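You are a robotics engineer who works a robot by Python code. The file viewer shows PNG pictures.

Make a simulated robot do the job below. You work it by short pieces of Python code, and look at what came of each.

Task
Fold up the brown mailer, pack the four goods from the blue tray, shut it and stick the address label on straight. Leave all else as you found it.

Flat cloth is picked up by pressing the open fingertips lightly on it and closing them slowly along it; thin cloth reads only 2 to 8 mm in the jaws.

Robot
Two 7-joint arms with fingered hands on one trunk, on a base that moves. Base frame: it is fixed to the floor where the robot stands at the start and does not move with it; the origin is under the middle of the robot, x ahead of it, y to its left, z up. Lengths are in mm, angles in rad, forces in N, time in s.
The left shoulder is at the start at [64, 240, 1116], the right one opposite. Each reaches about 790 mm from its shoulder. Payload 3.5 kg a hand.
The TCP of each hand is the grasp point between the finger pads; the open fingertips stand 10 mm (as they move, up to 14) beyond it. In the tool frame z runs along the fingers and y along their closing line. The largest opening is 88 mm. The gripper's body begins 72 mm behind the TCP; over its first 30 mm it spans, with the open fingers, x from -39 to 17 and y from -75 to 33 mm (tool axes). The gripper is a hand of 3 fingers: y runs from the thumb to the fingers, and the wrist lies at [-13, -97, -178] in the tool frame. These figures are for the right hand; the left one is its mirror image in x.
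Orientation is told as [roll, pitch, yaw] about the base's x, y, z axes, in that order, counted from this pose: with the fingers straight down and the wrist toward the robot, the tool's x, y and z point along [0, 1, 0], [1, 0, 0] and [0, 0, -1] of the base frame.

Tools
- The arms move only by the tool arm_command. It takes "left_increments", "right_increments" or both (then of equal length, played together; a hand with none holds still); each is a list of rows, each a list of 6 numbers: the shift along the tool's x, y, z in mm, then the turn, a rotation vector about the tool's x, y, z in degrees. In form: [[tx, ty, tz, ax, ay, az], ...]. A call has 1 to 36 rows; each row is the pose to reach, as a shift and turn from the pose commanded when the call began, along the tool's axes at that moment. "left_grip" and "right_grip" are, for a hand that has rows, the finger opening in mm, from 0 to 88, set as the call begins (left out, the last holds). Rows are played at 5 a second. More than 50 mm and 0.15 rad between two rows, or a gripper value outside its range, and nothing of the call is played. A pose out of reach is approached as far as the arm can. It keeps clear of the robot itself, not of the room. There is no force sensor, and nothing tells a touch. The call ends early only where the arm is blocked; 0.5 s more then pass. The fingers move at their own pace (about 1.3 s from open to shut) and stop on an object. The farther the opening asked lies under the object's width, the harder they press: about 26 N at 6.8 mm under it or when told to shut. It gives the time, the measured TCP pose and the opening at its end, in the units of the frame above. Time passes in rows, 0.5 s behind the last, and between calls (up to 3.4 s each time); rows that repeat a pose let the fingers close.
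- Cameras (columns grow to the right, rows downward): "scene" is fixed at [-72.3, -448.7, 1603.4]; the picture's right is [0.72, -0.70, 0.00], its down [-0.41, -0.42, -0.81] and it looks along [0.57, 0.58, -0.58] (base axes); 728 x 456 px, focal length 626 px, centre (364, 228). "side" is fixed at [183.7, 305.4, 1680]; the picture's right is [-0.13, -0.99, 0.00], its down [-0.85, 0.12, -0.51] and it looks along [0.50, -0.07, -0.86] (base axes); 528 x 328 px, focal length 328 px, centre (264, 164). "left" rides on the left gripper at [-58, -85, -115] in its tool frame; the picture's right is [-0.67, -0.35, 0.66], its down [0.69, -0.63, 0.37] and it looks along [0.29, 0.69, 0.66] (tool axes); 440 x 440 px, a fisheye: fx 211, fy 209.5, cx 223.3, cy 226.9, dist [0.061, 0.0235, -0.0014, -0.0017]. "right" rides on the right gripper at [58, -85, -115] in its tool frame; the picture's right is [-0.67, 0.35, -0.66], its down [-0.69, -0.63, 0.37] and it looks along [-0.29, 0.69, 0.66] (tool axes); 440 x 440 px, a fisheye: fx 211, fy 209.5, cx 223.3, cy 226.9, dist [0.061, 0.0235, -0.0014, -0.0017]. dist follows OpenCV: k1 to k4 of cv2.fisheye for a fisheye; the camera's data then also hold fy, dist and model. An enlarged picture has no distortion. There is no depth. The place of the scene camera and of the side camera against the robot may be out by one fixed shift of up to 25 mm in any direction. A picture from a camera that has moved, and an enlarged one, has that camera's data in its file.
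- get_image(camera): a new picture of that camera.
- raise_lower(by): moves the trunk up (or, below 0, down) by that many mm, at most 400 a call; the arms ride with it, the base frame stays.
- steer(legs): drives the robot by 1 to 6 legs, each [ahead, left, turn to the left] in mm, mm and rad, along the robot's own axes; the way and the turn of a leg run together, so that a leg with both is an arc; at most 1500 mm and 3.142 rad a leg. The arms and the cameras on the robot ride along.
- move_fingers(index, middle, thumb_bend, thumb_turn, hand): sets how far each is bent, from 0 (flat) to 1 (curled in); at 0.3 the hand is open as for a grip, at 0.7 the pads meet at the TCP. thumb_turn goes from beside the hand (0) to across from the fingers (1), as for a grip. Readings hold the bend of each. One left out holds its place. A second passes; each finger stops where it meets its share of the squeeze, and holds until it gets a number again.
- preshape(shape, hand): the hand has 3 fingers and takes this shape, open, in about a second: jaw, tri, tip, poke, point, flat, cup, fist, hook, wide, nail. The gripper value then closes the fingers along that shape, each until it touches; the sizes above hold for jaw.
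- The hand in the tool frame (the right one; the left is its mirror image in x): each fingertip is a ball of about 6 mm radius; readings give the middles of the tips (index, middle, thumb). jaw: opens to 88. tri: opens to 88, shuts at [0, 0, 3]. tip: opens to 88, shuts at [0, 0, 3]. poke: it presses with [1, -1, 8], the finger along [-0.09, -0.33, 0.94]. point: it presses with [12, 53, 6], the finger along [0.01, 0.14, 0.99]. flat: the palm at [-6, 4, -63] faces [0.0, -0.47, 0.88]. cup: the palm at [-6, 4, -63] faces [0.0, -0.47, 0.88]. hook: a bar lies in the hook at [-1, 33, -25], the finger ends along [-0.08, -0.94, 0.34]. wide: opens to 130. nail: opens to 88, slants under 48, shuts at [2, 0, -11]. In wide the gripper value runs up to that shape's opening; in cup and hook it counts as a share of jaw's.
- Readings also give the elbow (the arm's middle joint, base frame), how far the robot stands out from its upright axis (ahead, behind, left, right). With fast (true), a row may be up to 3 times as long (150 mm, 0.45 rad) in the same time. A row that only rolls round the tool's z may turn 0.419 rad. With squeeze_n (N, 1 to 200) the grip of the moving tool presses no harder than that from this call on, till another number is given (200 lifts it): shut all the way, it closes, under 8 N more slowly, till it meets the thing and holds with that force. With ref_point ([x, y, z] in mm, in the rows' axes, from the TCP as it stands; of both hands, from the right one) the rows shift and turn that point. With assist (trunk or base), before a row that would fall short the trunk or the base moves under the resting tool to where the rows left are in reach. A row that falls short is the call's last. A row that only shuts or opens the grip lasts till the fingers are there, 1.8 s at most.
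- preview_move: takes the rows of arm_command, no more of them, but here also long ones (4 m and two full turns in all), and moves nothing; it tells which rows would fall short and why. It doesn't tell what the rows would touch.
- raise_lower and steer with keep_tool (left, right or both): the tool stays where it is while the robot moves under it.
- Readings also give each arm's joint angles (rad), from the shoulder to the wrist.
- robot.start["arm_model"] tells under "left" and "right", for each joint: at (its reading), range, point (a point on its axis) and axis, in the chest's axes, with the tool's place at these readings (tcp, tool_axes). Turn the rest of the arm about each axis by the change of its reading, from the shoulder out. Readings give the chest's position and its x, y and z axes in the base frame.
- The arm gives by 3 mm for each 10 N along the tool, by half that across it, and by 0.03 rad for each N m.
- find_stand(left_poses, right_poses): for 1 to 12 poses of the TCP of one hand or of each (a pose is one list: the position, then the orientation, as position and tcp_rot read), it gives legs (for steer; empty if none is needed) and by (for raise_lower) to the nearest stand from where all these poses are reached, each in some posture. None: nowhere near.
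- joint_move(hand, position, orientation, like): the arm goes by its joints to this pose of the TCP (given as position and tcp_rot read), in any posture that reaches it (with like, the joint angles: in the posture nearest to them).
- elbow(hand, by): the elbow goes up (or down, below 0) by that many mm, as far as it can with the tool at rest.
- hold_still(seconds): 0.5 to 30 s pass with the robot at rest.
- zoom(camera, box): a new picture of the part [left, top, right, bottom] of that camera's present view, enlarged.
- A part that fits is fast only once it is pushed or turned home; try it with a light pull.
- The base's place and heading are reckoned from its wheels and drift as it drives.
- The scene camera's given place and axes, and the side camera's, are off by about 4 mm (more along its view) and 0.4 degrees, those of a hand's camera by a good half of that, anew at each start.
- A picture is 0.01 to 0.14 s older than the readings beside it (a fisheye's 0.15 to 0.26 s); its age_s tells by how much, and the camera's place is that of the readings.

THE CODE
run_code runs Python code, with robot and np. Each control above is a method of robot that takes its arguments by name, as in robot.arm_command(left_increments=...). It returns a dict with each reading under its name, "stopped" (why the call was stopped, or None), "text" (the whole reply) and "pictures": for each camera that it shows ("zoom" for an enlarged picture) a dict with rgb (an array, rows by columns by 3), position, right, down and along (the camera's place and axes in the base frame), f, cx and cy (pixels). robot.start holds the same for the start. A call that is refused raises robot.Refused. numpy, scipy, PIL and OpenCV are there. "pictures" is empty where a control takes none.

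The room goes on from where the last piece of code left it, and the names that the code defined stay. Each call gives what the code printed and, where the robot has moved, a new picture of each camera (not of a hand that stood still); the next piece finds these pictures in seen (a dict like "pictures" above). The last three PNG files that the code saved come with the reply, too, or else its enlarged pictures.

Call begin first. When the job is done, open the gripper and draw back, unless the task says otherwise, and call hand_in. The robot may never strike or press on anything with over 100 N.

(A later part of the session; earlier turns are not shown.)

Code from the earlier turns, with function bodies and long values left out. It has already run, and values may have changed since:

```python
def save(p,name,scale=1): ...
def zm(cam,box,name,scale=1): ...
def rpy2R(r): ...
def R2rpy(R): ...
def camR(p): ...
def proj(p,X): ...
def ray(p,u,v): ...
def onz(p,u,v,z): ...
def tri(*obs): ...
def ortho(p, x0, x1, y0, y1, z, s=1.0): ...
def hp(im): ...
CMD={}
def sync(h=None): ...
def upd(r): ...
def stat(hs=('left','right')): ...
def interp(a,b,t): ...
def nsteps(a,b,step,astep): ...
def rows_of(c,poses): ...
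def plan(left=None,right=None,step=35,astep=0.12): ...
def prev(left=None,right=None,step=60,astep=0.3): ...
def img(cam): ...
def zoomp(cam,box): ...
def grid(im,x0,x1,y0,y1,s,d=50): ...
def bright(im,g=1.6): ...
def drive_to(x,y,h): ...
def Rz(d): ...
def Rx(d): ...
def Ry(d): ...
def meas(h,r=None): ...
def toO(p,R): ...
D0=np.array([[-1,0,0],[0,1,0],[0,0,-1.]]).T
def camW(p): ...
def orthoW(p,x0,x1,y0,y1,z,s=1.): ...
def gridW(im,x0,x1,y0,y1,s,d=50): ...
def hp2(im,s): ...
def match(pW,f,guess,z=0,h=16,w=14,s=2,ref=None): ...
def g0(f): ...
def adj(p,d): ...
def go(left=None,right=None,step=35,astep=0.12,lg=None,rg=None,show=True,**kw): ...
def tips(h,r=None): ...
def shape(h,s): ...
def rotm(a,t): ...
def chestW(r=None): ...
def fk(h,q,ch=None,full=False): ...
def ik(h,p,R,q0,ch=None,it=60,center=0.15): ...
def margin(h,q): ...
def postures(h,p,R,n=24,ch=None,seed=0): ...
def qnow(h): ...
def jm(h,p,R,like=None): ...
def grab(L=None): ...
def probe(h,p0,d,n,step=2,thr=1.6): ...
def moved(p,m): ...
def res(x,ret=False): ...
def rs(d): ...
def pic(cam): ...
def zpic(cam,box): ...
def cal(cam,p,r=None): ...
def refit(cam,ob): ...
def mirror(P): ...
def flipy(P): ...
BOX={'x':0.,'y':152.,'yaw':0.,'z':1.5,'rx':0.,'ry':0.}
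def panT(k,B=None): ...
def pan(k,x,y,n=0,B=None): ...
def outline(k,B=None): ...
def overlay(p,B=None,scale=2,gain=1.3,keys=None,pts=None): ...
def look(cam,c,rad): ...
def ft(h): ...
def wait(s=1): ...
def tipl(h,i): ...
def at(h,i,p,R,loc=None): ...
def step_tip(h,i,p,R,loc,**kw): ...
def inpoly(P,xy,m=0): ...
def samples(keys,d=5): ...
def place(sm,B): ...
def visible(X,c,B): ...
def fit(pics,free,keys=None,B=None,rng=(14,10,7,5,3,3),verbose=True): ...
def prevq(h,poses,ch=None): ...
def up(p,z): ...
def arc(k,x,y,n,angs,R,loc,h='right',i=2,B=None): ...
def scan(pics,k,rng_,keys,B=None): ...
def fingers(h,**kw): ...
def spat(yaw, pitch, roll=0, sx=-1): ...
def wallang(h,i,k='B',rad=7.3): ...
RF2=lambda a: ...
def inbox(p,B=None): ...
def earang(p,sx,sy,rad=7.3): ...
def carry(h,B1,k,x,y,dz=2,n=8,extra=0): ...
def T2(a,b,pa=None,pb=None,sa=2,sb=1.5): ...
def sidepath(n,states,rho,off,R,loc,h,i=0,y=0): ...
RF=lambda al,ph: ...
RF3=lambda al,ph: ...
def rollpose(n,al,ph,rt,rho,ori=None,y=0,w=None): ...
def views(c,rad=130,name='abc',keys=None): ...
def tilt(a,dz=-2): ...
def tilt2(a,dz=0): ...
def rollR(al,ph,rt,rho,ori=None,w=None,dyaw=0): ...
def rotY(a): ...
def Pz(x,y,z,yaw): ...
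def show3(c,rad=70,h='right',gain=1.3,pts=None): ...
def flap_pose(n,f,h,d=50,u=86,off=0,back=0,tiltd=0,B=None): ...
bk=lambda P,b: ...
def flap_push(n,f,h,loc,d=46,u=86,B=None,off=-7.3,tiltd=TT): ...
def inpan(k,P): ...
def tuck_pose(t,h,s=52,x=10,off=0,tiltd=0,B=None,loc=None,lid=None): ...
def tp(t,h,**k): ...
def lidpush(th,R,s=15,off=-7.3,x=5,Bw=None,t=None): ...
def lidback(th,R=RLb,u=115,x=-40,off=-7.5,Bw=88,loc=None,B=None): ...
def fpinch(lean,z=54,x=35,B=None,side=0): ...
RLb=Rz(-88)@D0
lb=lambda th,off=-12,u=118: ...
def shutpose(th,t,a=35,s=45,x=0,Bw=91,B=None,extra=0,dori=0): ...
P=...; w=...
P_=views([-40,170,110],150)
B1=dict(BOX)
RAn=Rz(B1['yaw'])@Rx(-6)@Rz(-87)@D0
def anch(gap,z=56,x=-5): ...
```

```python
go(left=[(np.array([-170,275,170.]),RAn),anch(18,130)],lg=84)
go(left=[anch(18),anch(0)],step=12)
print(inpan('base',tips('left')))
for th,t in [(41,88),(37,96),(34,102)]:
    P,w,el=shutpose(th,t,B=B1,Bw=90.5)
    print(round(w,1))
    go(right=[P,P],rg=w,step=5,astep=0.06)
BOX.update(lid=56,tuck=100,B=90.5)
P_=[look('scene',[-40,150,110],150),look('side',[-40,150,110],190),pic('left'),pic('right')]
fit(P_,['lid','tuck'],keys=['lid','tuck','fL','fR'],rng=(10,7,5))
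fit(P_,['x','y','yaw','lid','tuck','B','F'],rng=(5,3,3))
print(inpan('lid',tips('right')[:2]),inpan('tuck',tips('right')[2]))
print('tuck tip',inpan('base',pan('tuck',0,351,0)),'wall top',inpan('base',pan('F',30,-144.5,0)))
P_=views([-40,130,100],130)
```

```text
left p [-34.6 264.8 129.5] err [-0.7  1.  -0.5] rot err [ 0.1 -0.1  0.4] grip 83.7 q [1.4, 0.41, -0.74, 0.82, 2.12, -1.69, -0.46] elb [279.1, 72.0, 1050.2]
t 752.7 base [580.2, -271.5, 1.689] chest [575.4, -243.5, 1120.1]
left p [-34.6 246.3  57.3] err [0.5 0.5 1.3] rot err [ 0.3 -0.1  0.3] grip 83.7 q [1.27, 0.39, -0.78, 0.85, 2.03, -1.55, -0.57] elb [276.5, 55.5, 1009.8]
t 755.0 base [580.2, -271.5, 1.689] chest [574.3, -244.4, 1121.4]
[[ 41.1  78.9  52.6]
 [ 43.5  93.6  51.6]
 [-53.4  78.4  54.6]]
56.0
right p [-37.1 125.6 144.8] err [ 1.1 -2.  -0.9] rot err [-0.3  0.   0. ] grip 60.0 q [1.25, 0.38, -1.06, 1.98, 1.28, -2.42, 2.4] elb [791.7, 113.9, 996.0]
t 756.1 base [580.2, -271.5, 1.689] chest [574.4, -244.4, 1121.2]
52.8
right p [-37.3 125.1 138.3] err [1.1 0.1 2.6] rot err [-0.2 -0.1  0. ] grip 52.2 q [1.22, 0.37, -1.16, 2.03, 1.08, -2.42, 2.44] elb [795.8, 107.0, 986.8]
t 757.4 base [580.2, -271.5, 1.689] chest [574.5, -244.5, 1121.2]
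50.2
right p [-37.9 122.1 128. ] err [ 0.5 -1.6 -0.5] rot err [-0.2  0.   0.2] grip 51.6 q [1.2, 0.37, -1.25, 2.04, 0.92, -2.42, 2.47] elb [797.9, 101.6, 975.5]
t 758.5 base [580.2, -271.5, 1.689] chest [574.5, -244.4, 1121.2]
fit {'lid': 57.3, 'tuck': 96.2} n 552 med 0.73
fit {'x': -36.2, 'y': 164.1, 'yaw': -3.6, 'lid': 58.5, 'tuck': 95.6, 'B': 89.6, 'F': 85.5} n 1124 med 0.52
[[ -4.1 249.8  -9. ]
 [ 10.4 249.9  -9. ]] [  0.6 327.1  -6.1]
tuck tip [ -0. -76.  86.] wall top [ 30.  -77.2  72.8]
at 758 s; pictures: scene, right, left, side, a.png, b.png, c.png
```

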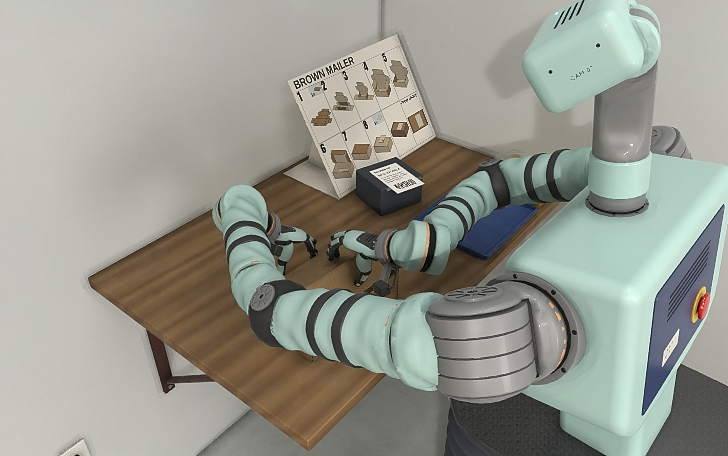

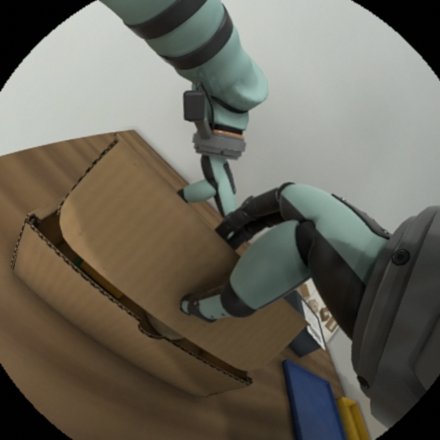

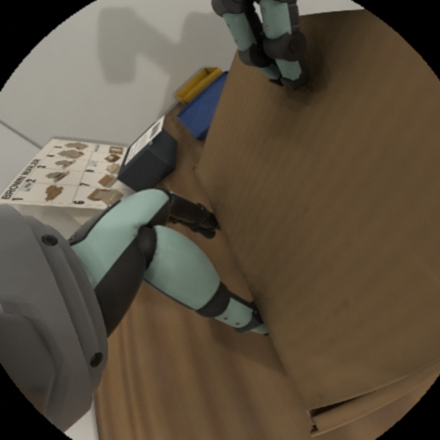

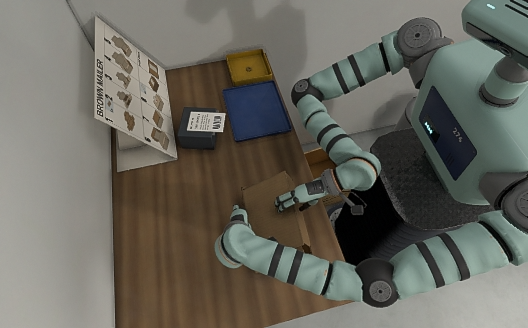

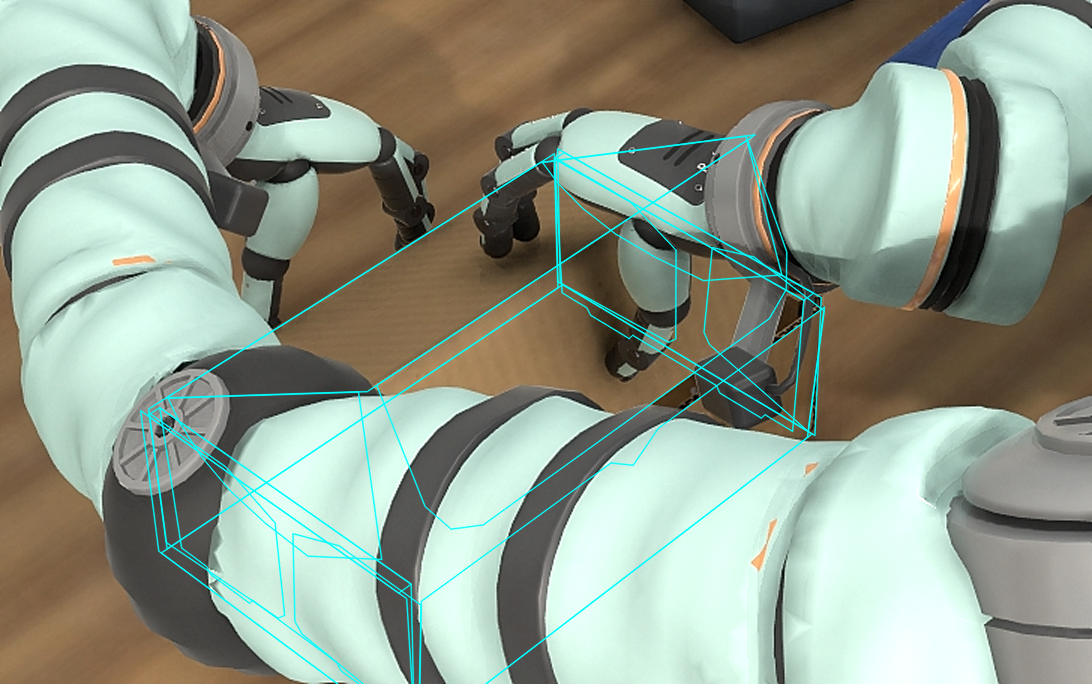

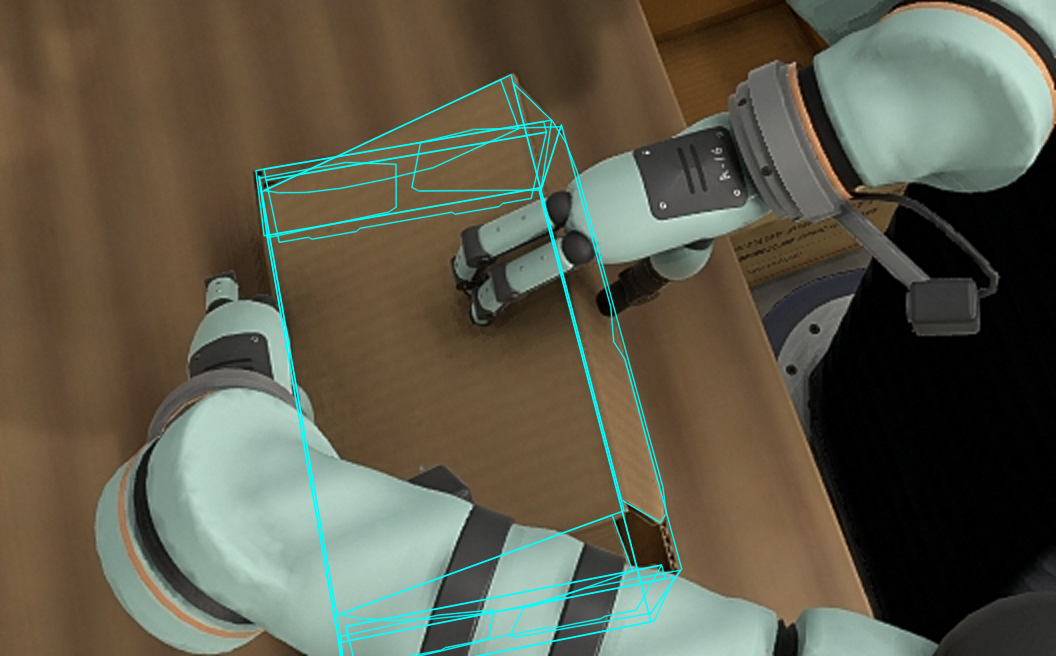

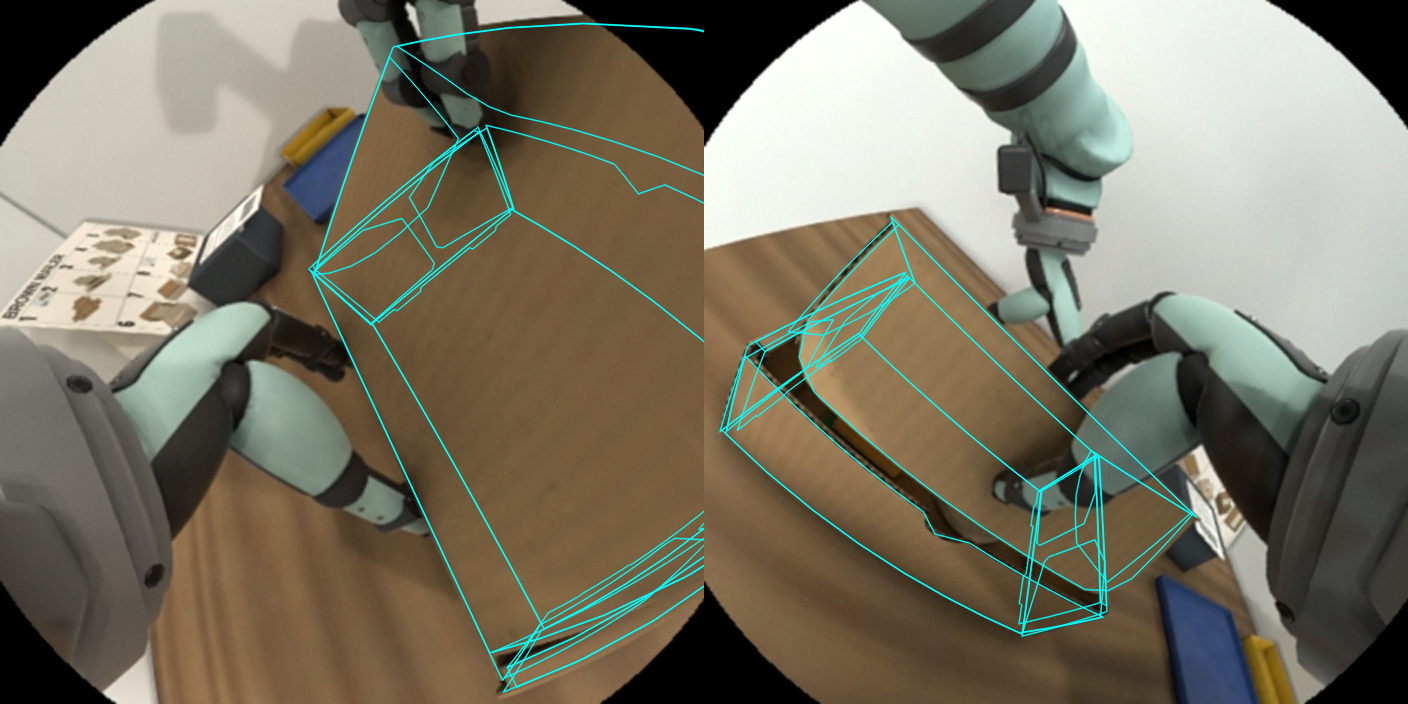

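```python
P,w,el=shutpose(33,108,B=B1,Bw=90.5); print(w)
go(right=[P,P,P],rg=w-0.5,step=5,astep=0.06)
P,w,el=shutpose(30,108,B=B1,Bw=90.5)
go(right=[P,P],step=4,astep=0.06)
BOX.update(lid=62,tuck=102)
P_=[look('scene',[-40,150,110],150),look('side',[-40,150,110],190),pic('left'),pic('right')]
fit(P_,['lid','tuck'],keys=['lid','tuck','fL','fR'],rng=(7,5,3))
print('tuck tip',inpan('base',pan('tuck',0,351,0)),'wall top',inpan('base',pan('F',30,-144.5,0)))
P_=views([-40,130,100],130)
save(bright(look('right',pan('F',-40,-144.5,0),90)['rgb'],1.4),'a.png',2)
save(bright(look('side',pan('F',0,-144.5,0),90)['rgb'],1.4),'b.png',2)
```

```text
47.388092325079256
right p [-37.5 124.4 125.3] err [ 0.9 -0.4 -0. ] rot err [-0.2  0.3  0.2] grip 48.2 q [1.19, 0.37, -1.31, 2.04, 0.82, -2.42, 2.5] elb [797.3, 100.1, 975.7]
t 759.8 base [580.2, -271.5, 1.689] chest [574.4, -244.2, 1121.2]
right p [-37.5 121.9 120.3] err [ 1.1 -0.4  0.8] rot err [-0.3  0.1  0.2] grip 47.0 q [1.18, 0.36, -1.35, 2.04, 0.75, -2.43, 2.52] elb [795.3, 98.3, 970.6]
t 760.7 base [580.2, -271.5, 1.689] chest [574.5, -244.3, 1121.2]
fit {'lid': 61.1, 'tuck': 102.4} n 564 med 0.41
tuck tip [ -0.  -68.9  76.3] wall top [ 30.  -77.2  72.8]
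at 765 s; pictures: scene, right, left, side, c.png, a.png, b.png
```

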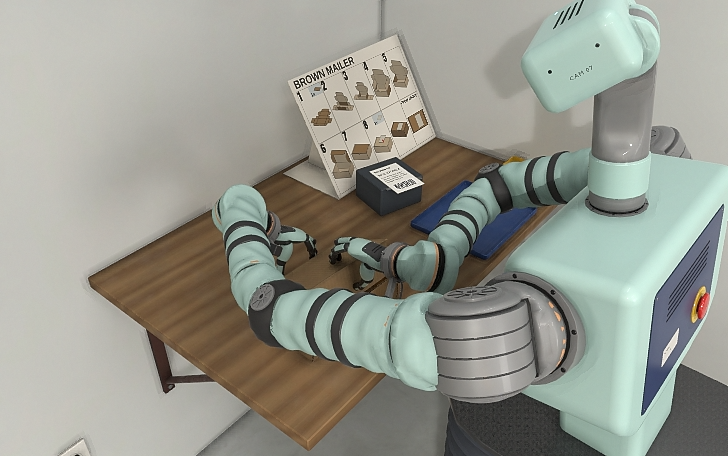

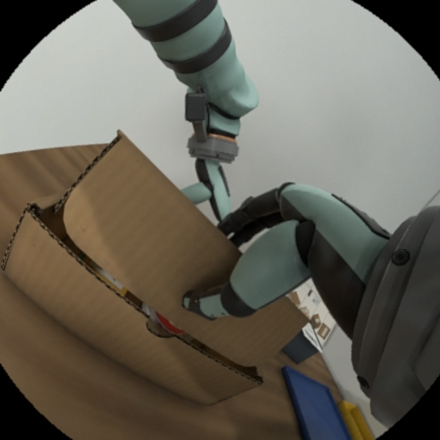

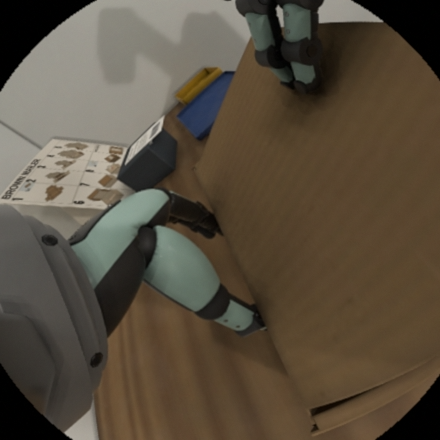

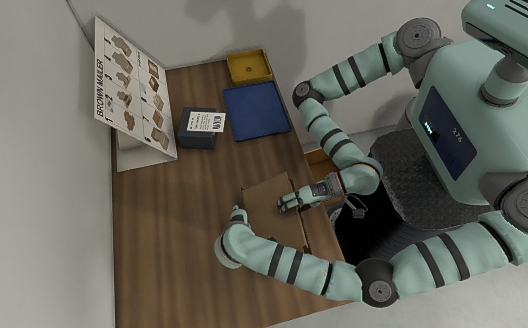

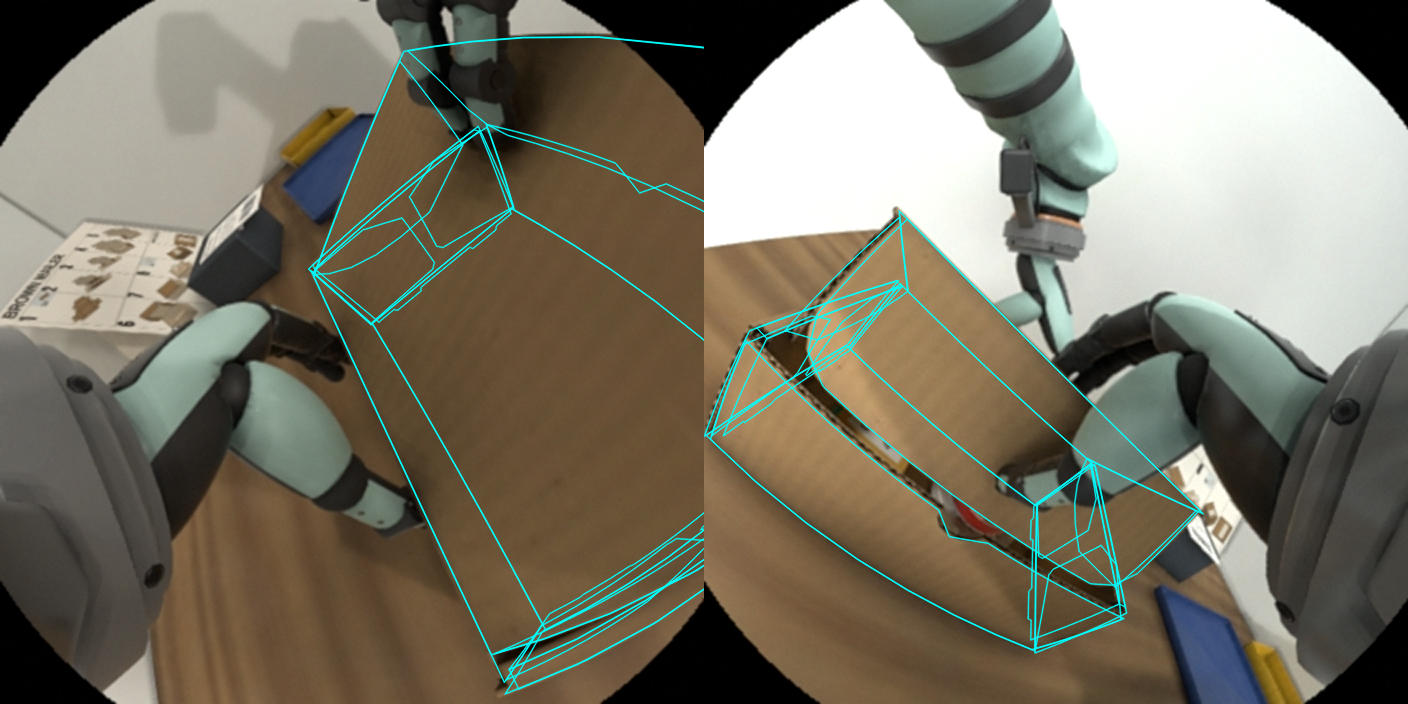

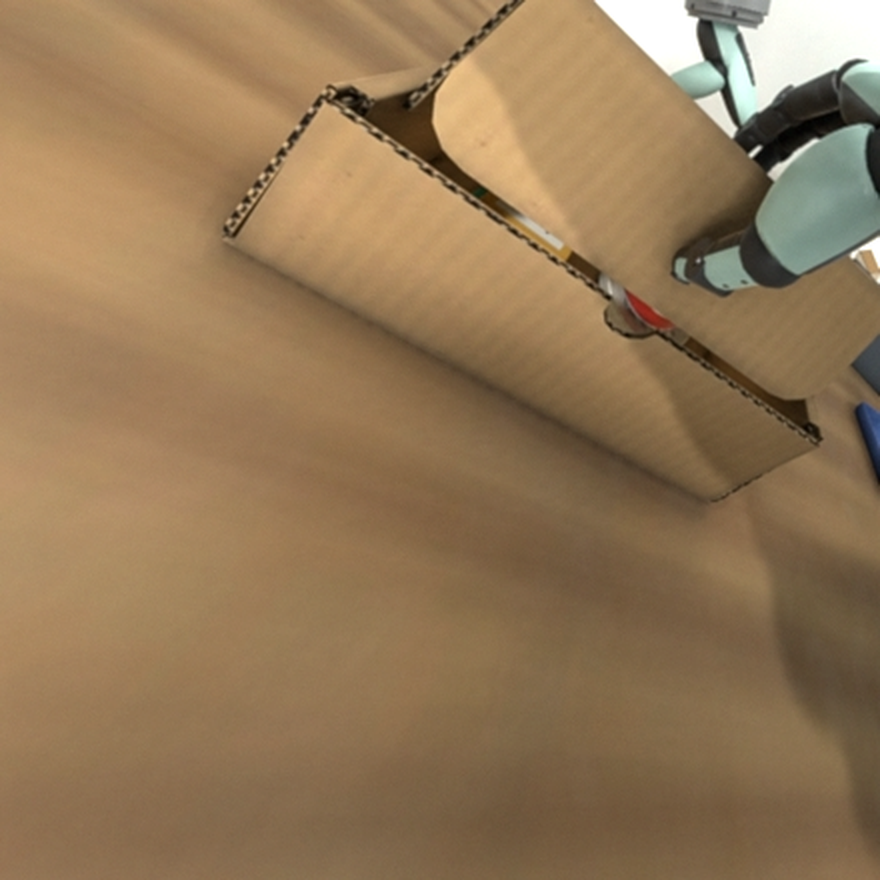

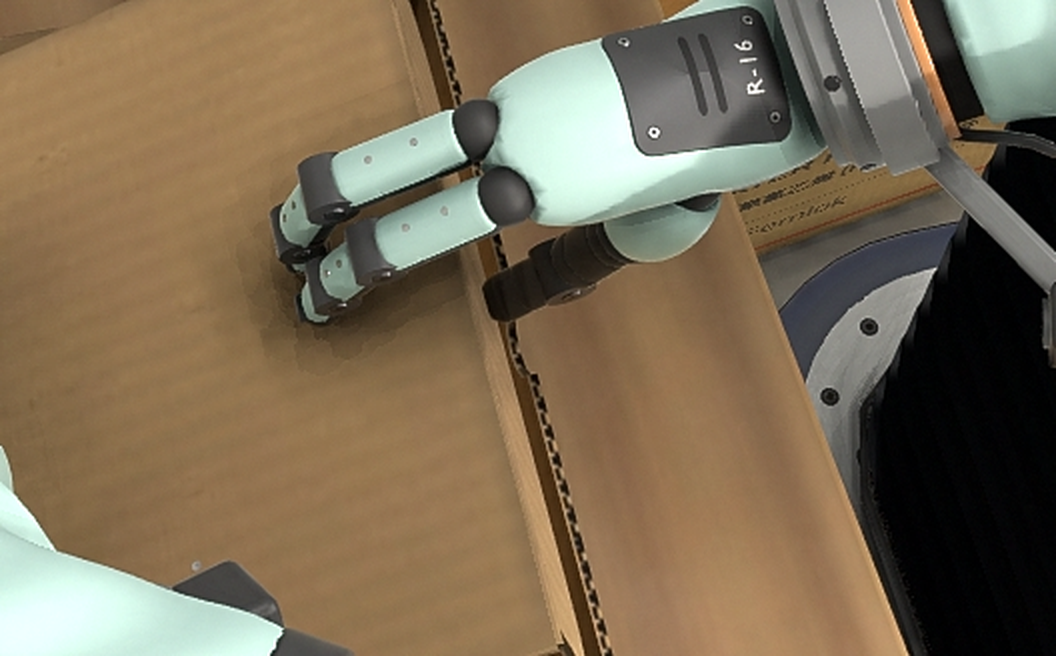

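```python
path=[shutpose(th,t,B=B1,Bw=90.5)[0] for th,t in [(28,107),(26,106),(24,106),(22.5,105)]]
go(right=path,step=4,astep=0.06)
print(inpan('base',tips('right')))
p,R=CMD['right']
go(right=[(p-R[:,1]*a,R) for a in (3,6,9,12,12)],rg=71,step=6)
print(inpan('base',tips('right')))
BOX.update(lid=68,tuck=98)
P_=[look('scene',[-40,150,110],150),look('side',[-40,150,110],190),pic('left'),pic('right')]
fit(P_,['lid','tuck'],keys=['lid','tuck','fL','fR'],rng=(7,5,3))
P_=views([-40,130,100],130)
save(bright(look('right',pan('F',-40,-144.5,0),90)['rgb'],1.4),'a.png',2)
save(bright(look('side',pan('F',0,-144.5,0),130)['rgb'],1.4),'b.png',2)
```

```text
right p [-37.2 115.8 105.6] err [ 1.8 -0.5  0.9] rot err [-0.1  0.   0.2] grip 48.5 q [1.13, 0.34, -1.42, 2.0, 0.57, -2.42, 2.52] elb [796.8, 84.0, 952.8]
t 769.2 base [580.2, -271.5, 1.689] chest [574.0, -244.0, 1119.7]
[[ -2.7 -23.2 119.5]
 [ 11.5 -22.1 120.6]
 [  1.8 -69.9  82.8]]
right p [-39.2 106.2  97.3] err [ 0.4 -0.6 -0.1] rot err [-0.1  0.1  0.3] grip 70.2 q [1.07, 0.32, -1.42, 2.01, 0.51, -2.42, 2.5] elb [801.2, 75.0, 933.7]
t 770.5 base [580.2, -271.5, 1.689] chest [574.0, -244.2, 1120.1]
[[ -4.  -23.2 118.2]
 [  9.9 -23.3 119.1]
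 [  0.8 -90.3  68.6]]
fit {'lid': 67.8, 'tuck': 96.8} n 545 med 0.58
at 771 s; pictures: scene, right, left, side, c.png, a.png, b.png
```

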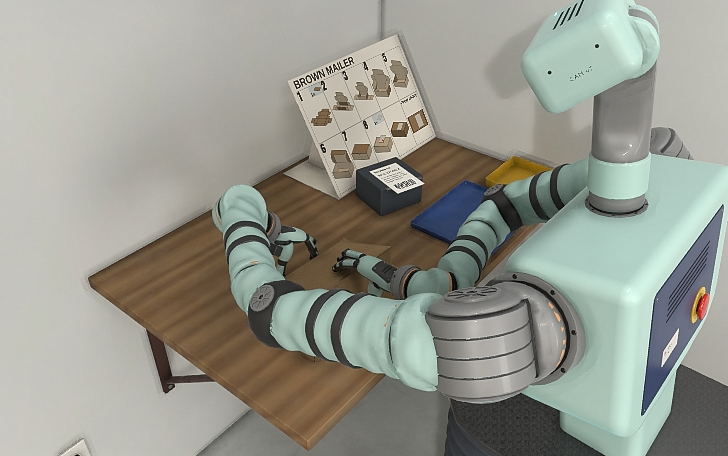

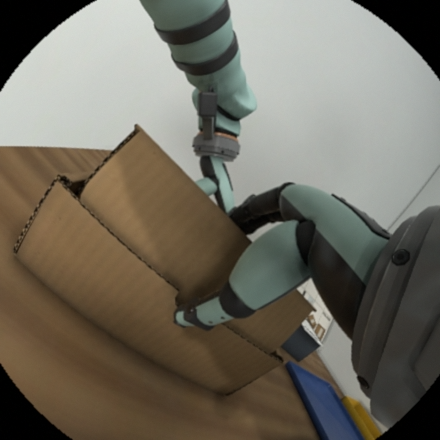

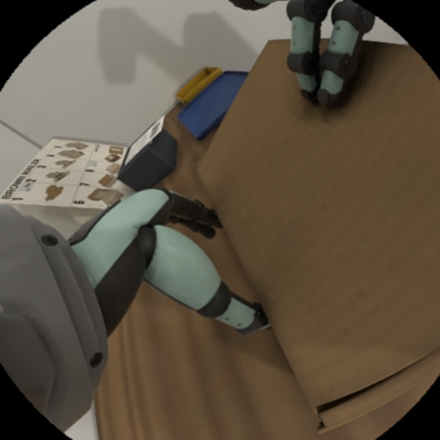

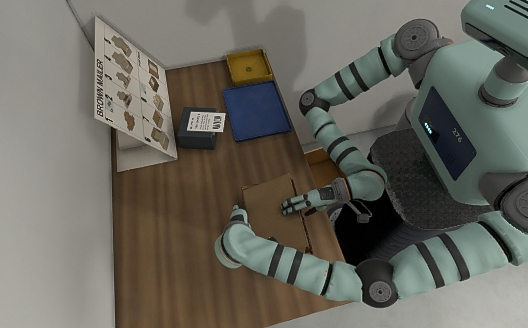

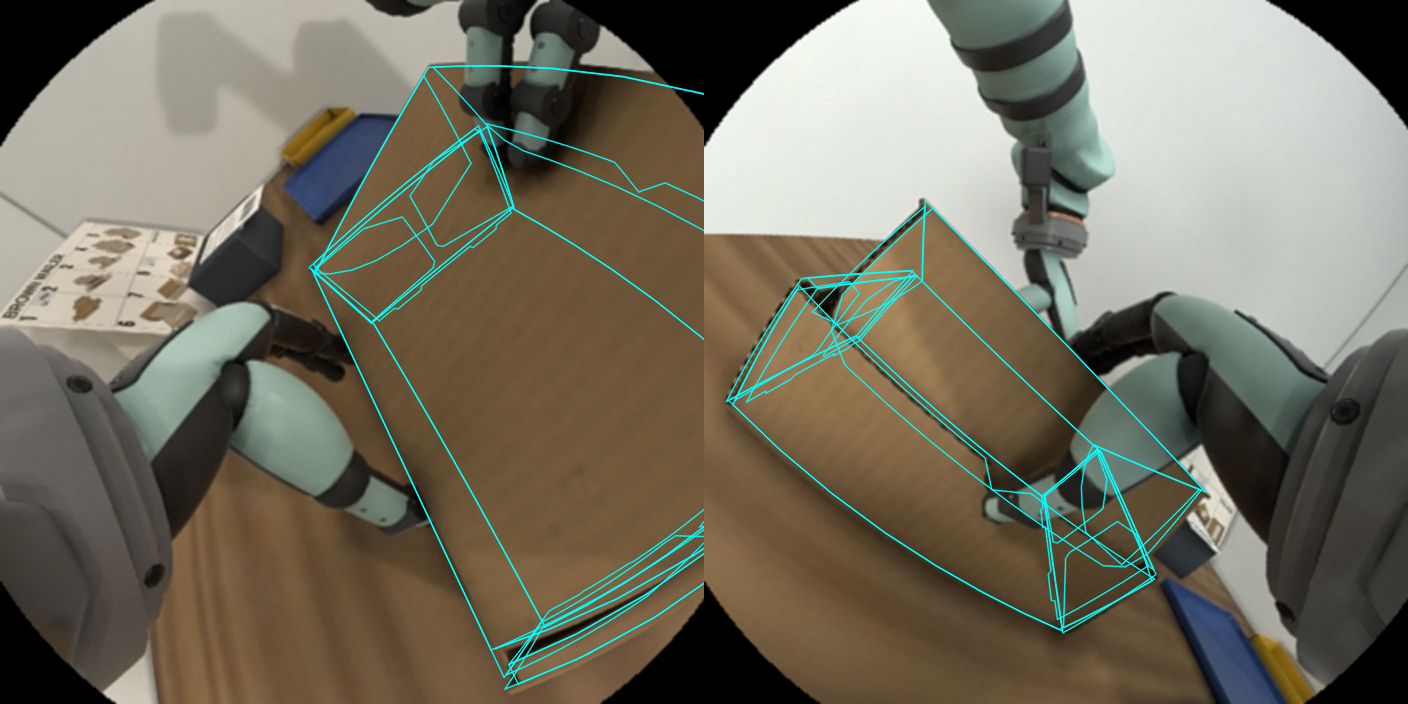

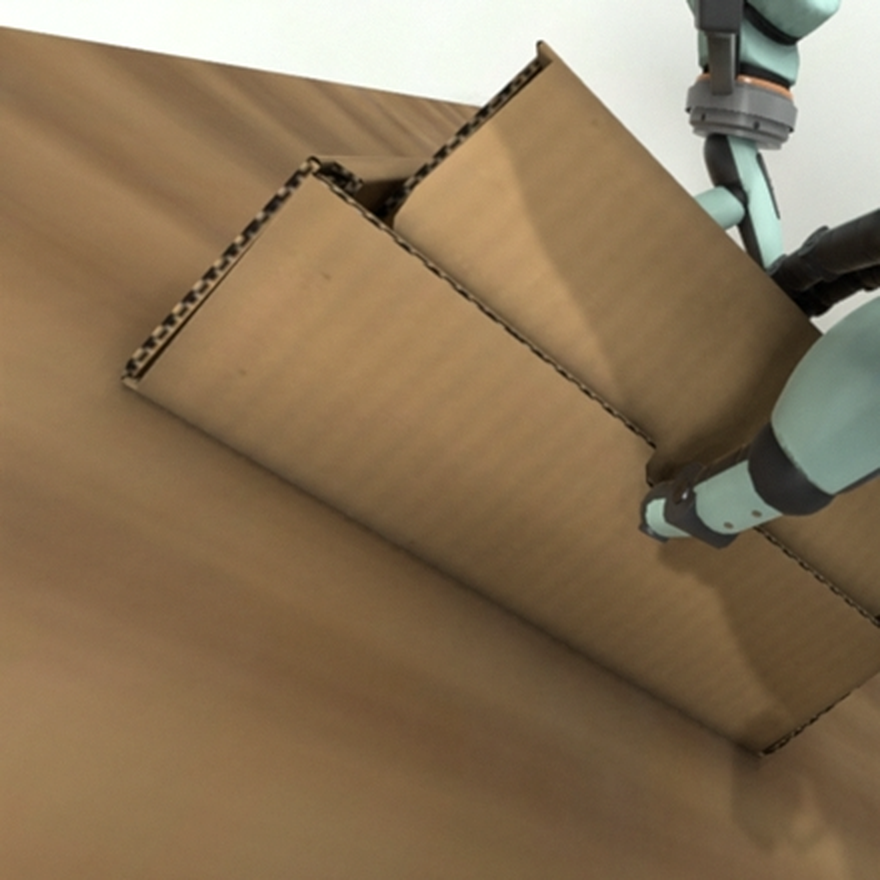

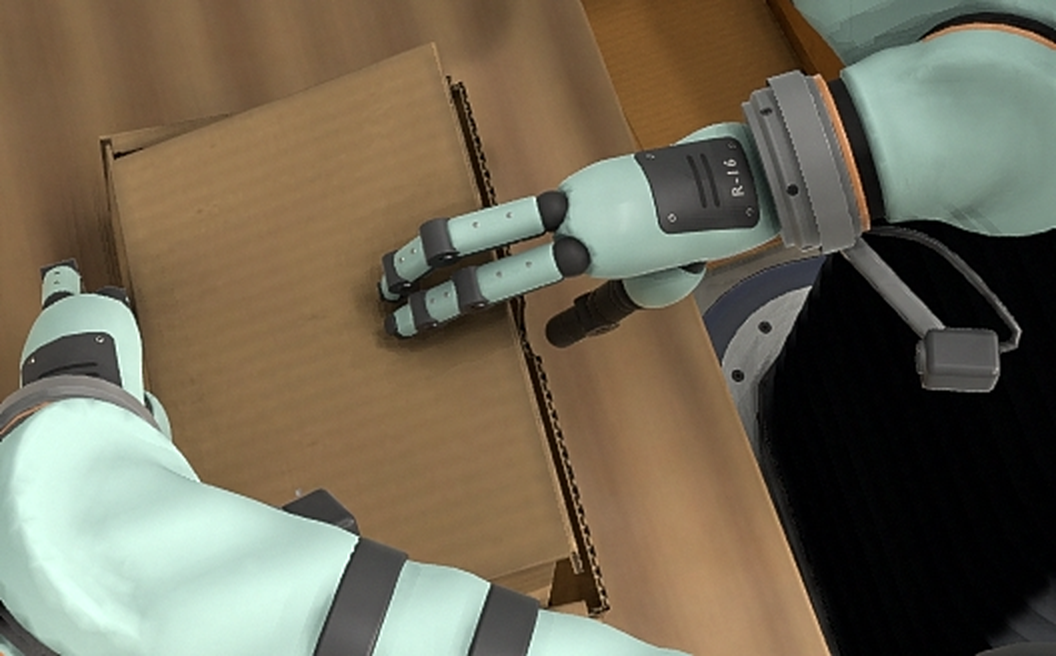

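```python
import inspect
print(BOX); print(CMD)
stat()
```

```text
{'x': -36.22360451045022, 'y': 164.0945427120669, 'yaw': -3.6073338986926315, 'z': 1.5, 'rx': 0, 'ry': 0, 'F': 85.49884159442398, 'B': 89.61034940763886, 'lid': 67.84391109990692, 'tuck': 96.79717302317897, 'eFR': 81.76730347886044, 'eBR': 87.89639442068035, 'oR': 90, 'sR': 90, 'iR': 90, 'fR': 82.95388969611174, 'eFL': 90, 'eBL': 92, 'oL': 90, 'sL': 90, 'iL': 90, 'fL': 83.97303545703244}
{'left': (array([-35.1, 245.8,  56. ]), array([[ 0. ,  1. , -0. ],
       [ 1. , -0. , -0.1],
       [-0.1, -0. , -1. ]])), 'right': (array([-39.6, 106.8,  97.4]), array([[-1. ,  0.1,  0. ],
       [ 0.1,  0.8,  0.6],
       [ 0. ,  0.6, -0.8]]))}
left p [-34.5 246.7  57.3] err [0.6 0.8 1.3] rot err [ 0.1 -0.3  0.2] grip 73.8 q [1.27, 0.39, -0.78, 0.85, 2.03, -1.55, -0.57] elb [280.1, 56.3, 1009.4]
right p [-39.2 106.2  97.3] err [ 0.4 -0.6 -0.1] rot err [-0.1  0.1  0.3] grip 70.2 q [1.07, 0.32, -1.42, 2.01, 0.51, -2.42, 2.5] elb [801.2, 75.0, 933.7]
t 770.5 base [580.2, -271.5, 1.689] chest [574.0, -244.2, 1120.1]
at 771 s; pictures: none, as the robot has not moved
```

```python
print(tips('right'))
ps=show3((-36,130,70),150)
```

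```text
[[-41.6 141.2 119.7]
 [-27.8 140.2 120.6]
 [-41.1  74.   70.1]]
at 771 s; pictures: a.png, b.png, c.png
```

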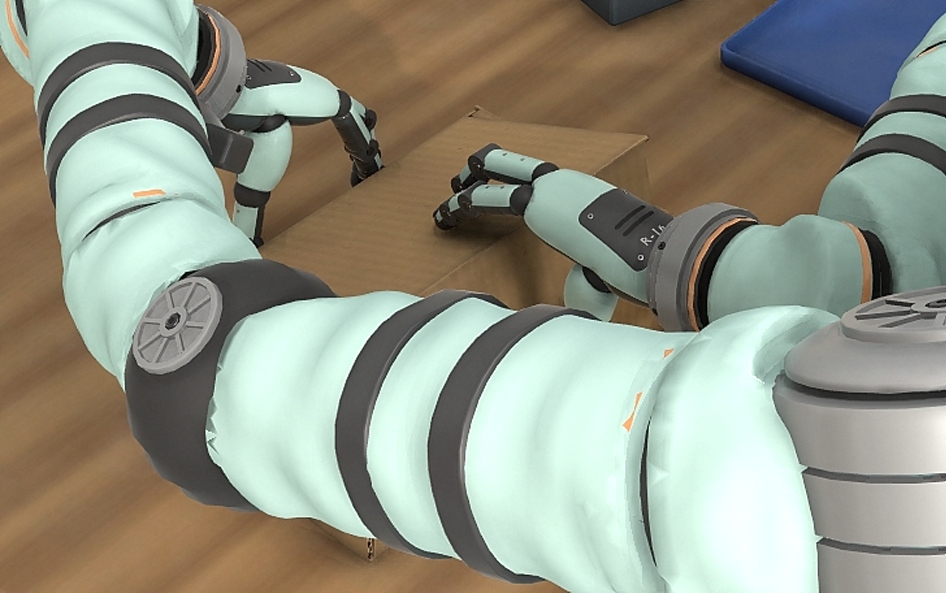

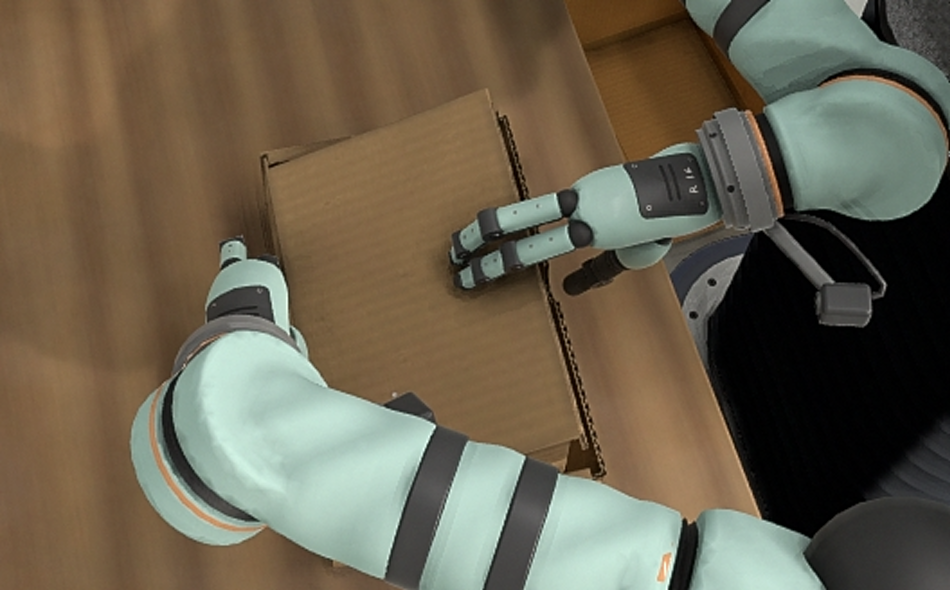

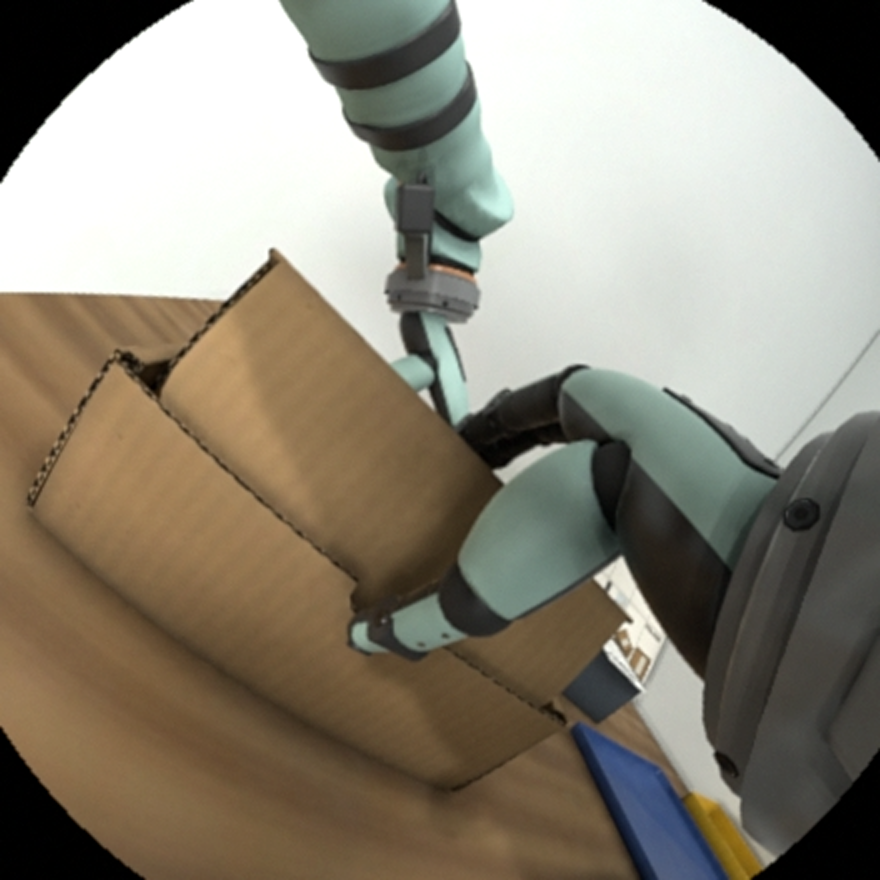

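```python
locF=(tipl('right',0)+tipl('right',1))/2
print(locF, inpan('lid',tips('right')[:2].mean(0)))
def lidpress(th,lean,u=104,x=3,n=-7.3):
    B=dict(BOX); B['lid']=180-B['B']-th
    return at('right',0,pan('lid',x,144.5+u,n,B),Rz(B['yaw'])@Rx(lean)@D0,locF)
P=[lidpress(th,l) for th,l in [(20,35),(17,32),(14,29),(11,26)]]
print(prevq('right',P))
go(right=P,step=4)
print(tips('right'))
BOX['lid']=180-BOX['B']-11
ps=show3((-36,130,70),150)
```

```text
[-2.2 41.5  2.9] [  3.  250.   -5.6]
[(np.float64(0.51), np.float64(0.0)), (np.float64(0.51), np.float64(0.0)), (np.float64(0.5), np.float64(0.0)), (np.float64(0.49), np.float64(0.0))]
right p [-39.8  97.   85. ] err [-0.1  0.  -0.9] rot err [ 0.3 -0.  -0. ] grip 69.8 q [1.02, 0.31, -1.3, 2.03, 0.66, -2.4, 2.41] elb [798.6, 66.6, 928.7]
t 773.1 base [580.2, -271.5, 1.689] chest [574.0, -244.2, 1120.1]
[[-42.  135.6 100.3]
 [-27.8 135.   98.8]
 [-42.   60.1  64.5]]
at 773 s; pictures: scene, right, side, a.png, b.png, c.png
```

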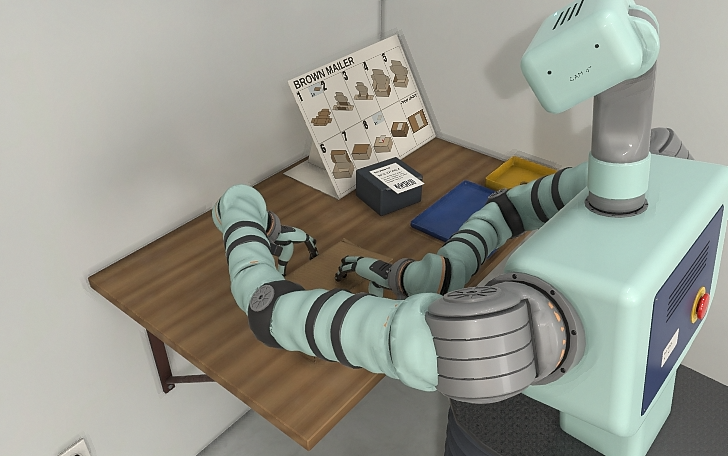

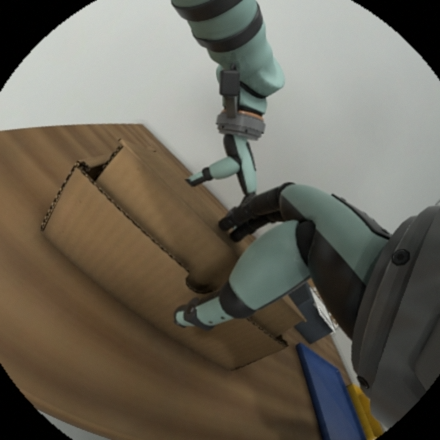

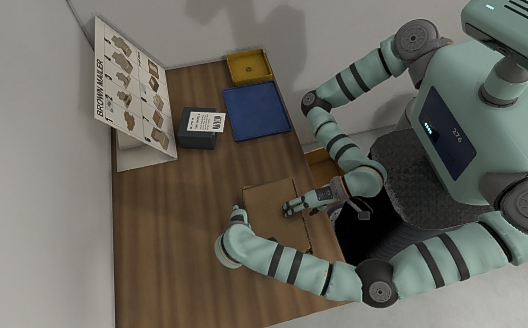

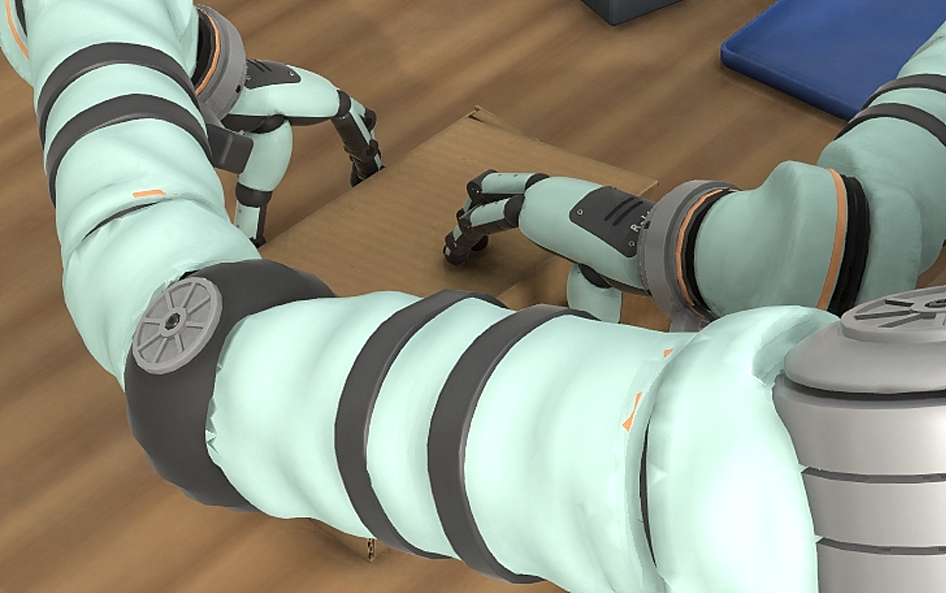

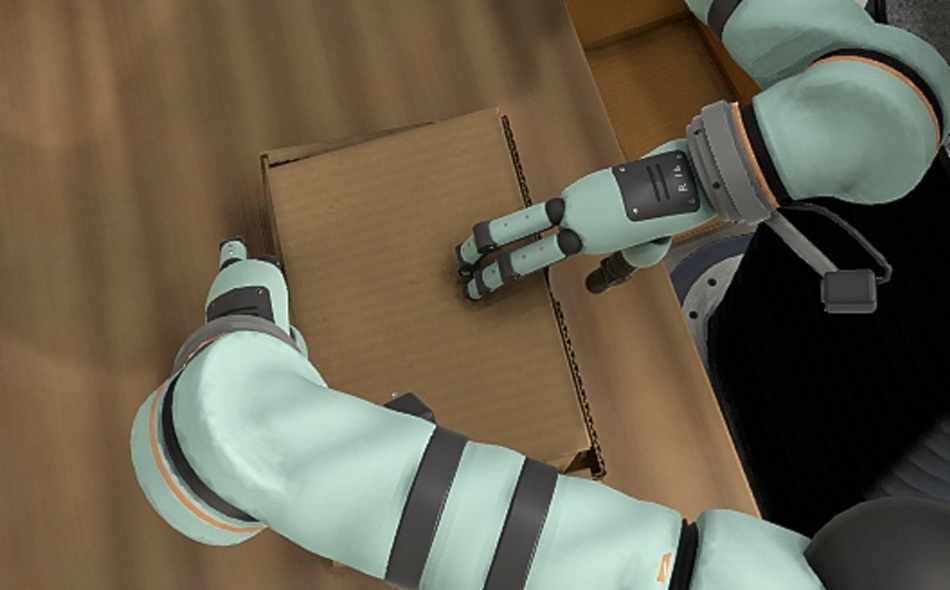

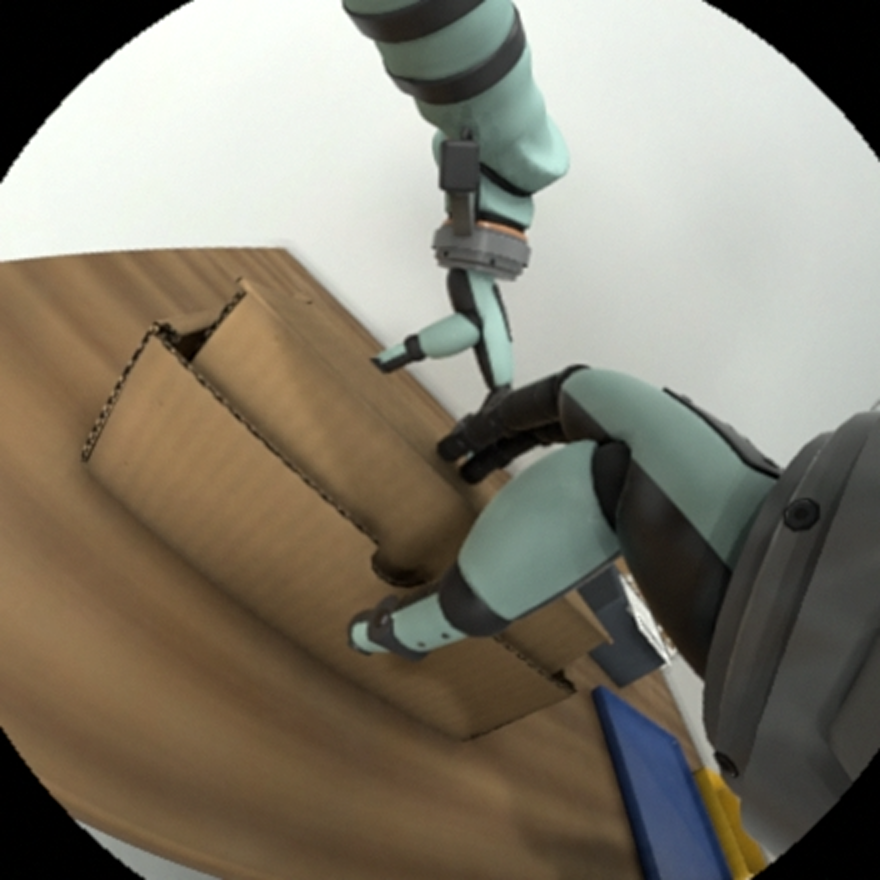

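```python
P=[lidpress(th,l) for th,l in [(9,25),(7,24),(5,23),(3,22)]]
go(right=P,step=3)
print(tips('right'))
BOX['lid']=180-BOX['B']-3
ps=show3((-36,130,70),150)
```

```text
right p [-39.8  93.4  75.8] err [0.1 0.2 1.4] rot err [ 0.3 -0.1  0.1] grip 69.1 q [1.02, 0.32, -1.29, 2.02, 0.72, -2.37, 2.41] elb [799.8, 70.1, 926.7]
t 775.2 base [580.2, -271.5, 1.689] chest [574.1, -244.3, 1120.0]
[[-42.1 132.9  88.4]
 [-27.8 132.3  86.9]
 [-42.1  55.2  57.9]]
at 775 s; pictures: scene, right, side, a.png, b.png, c.png
```

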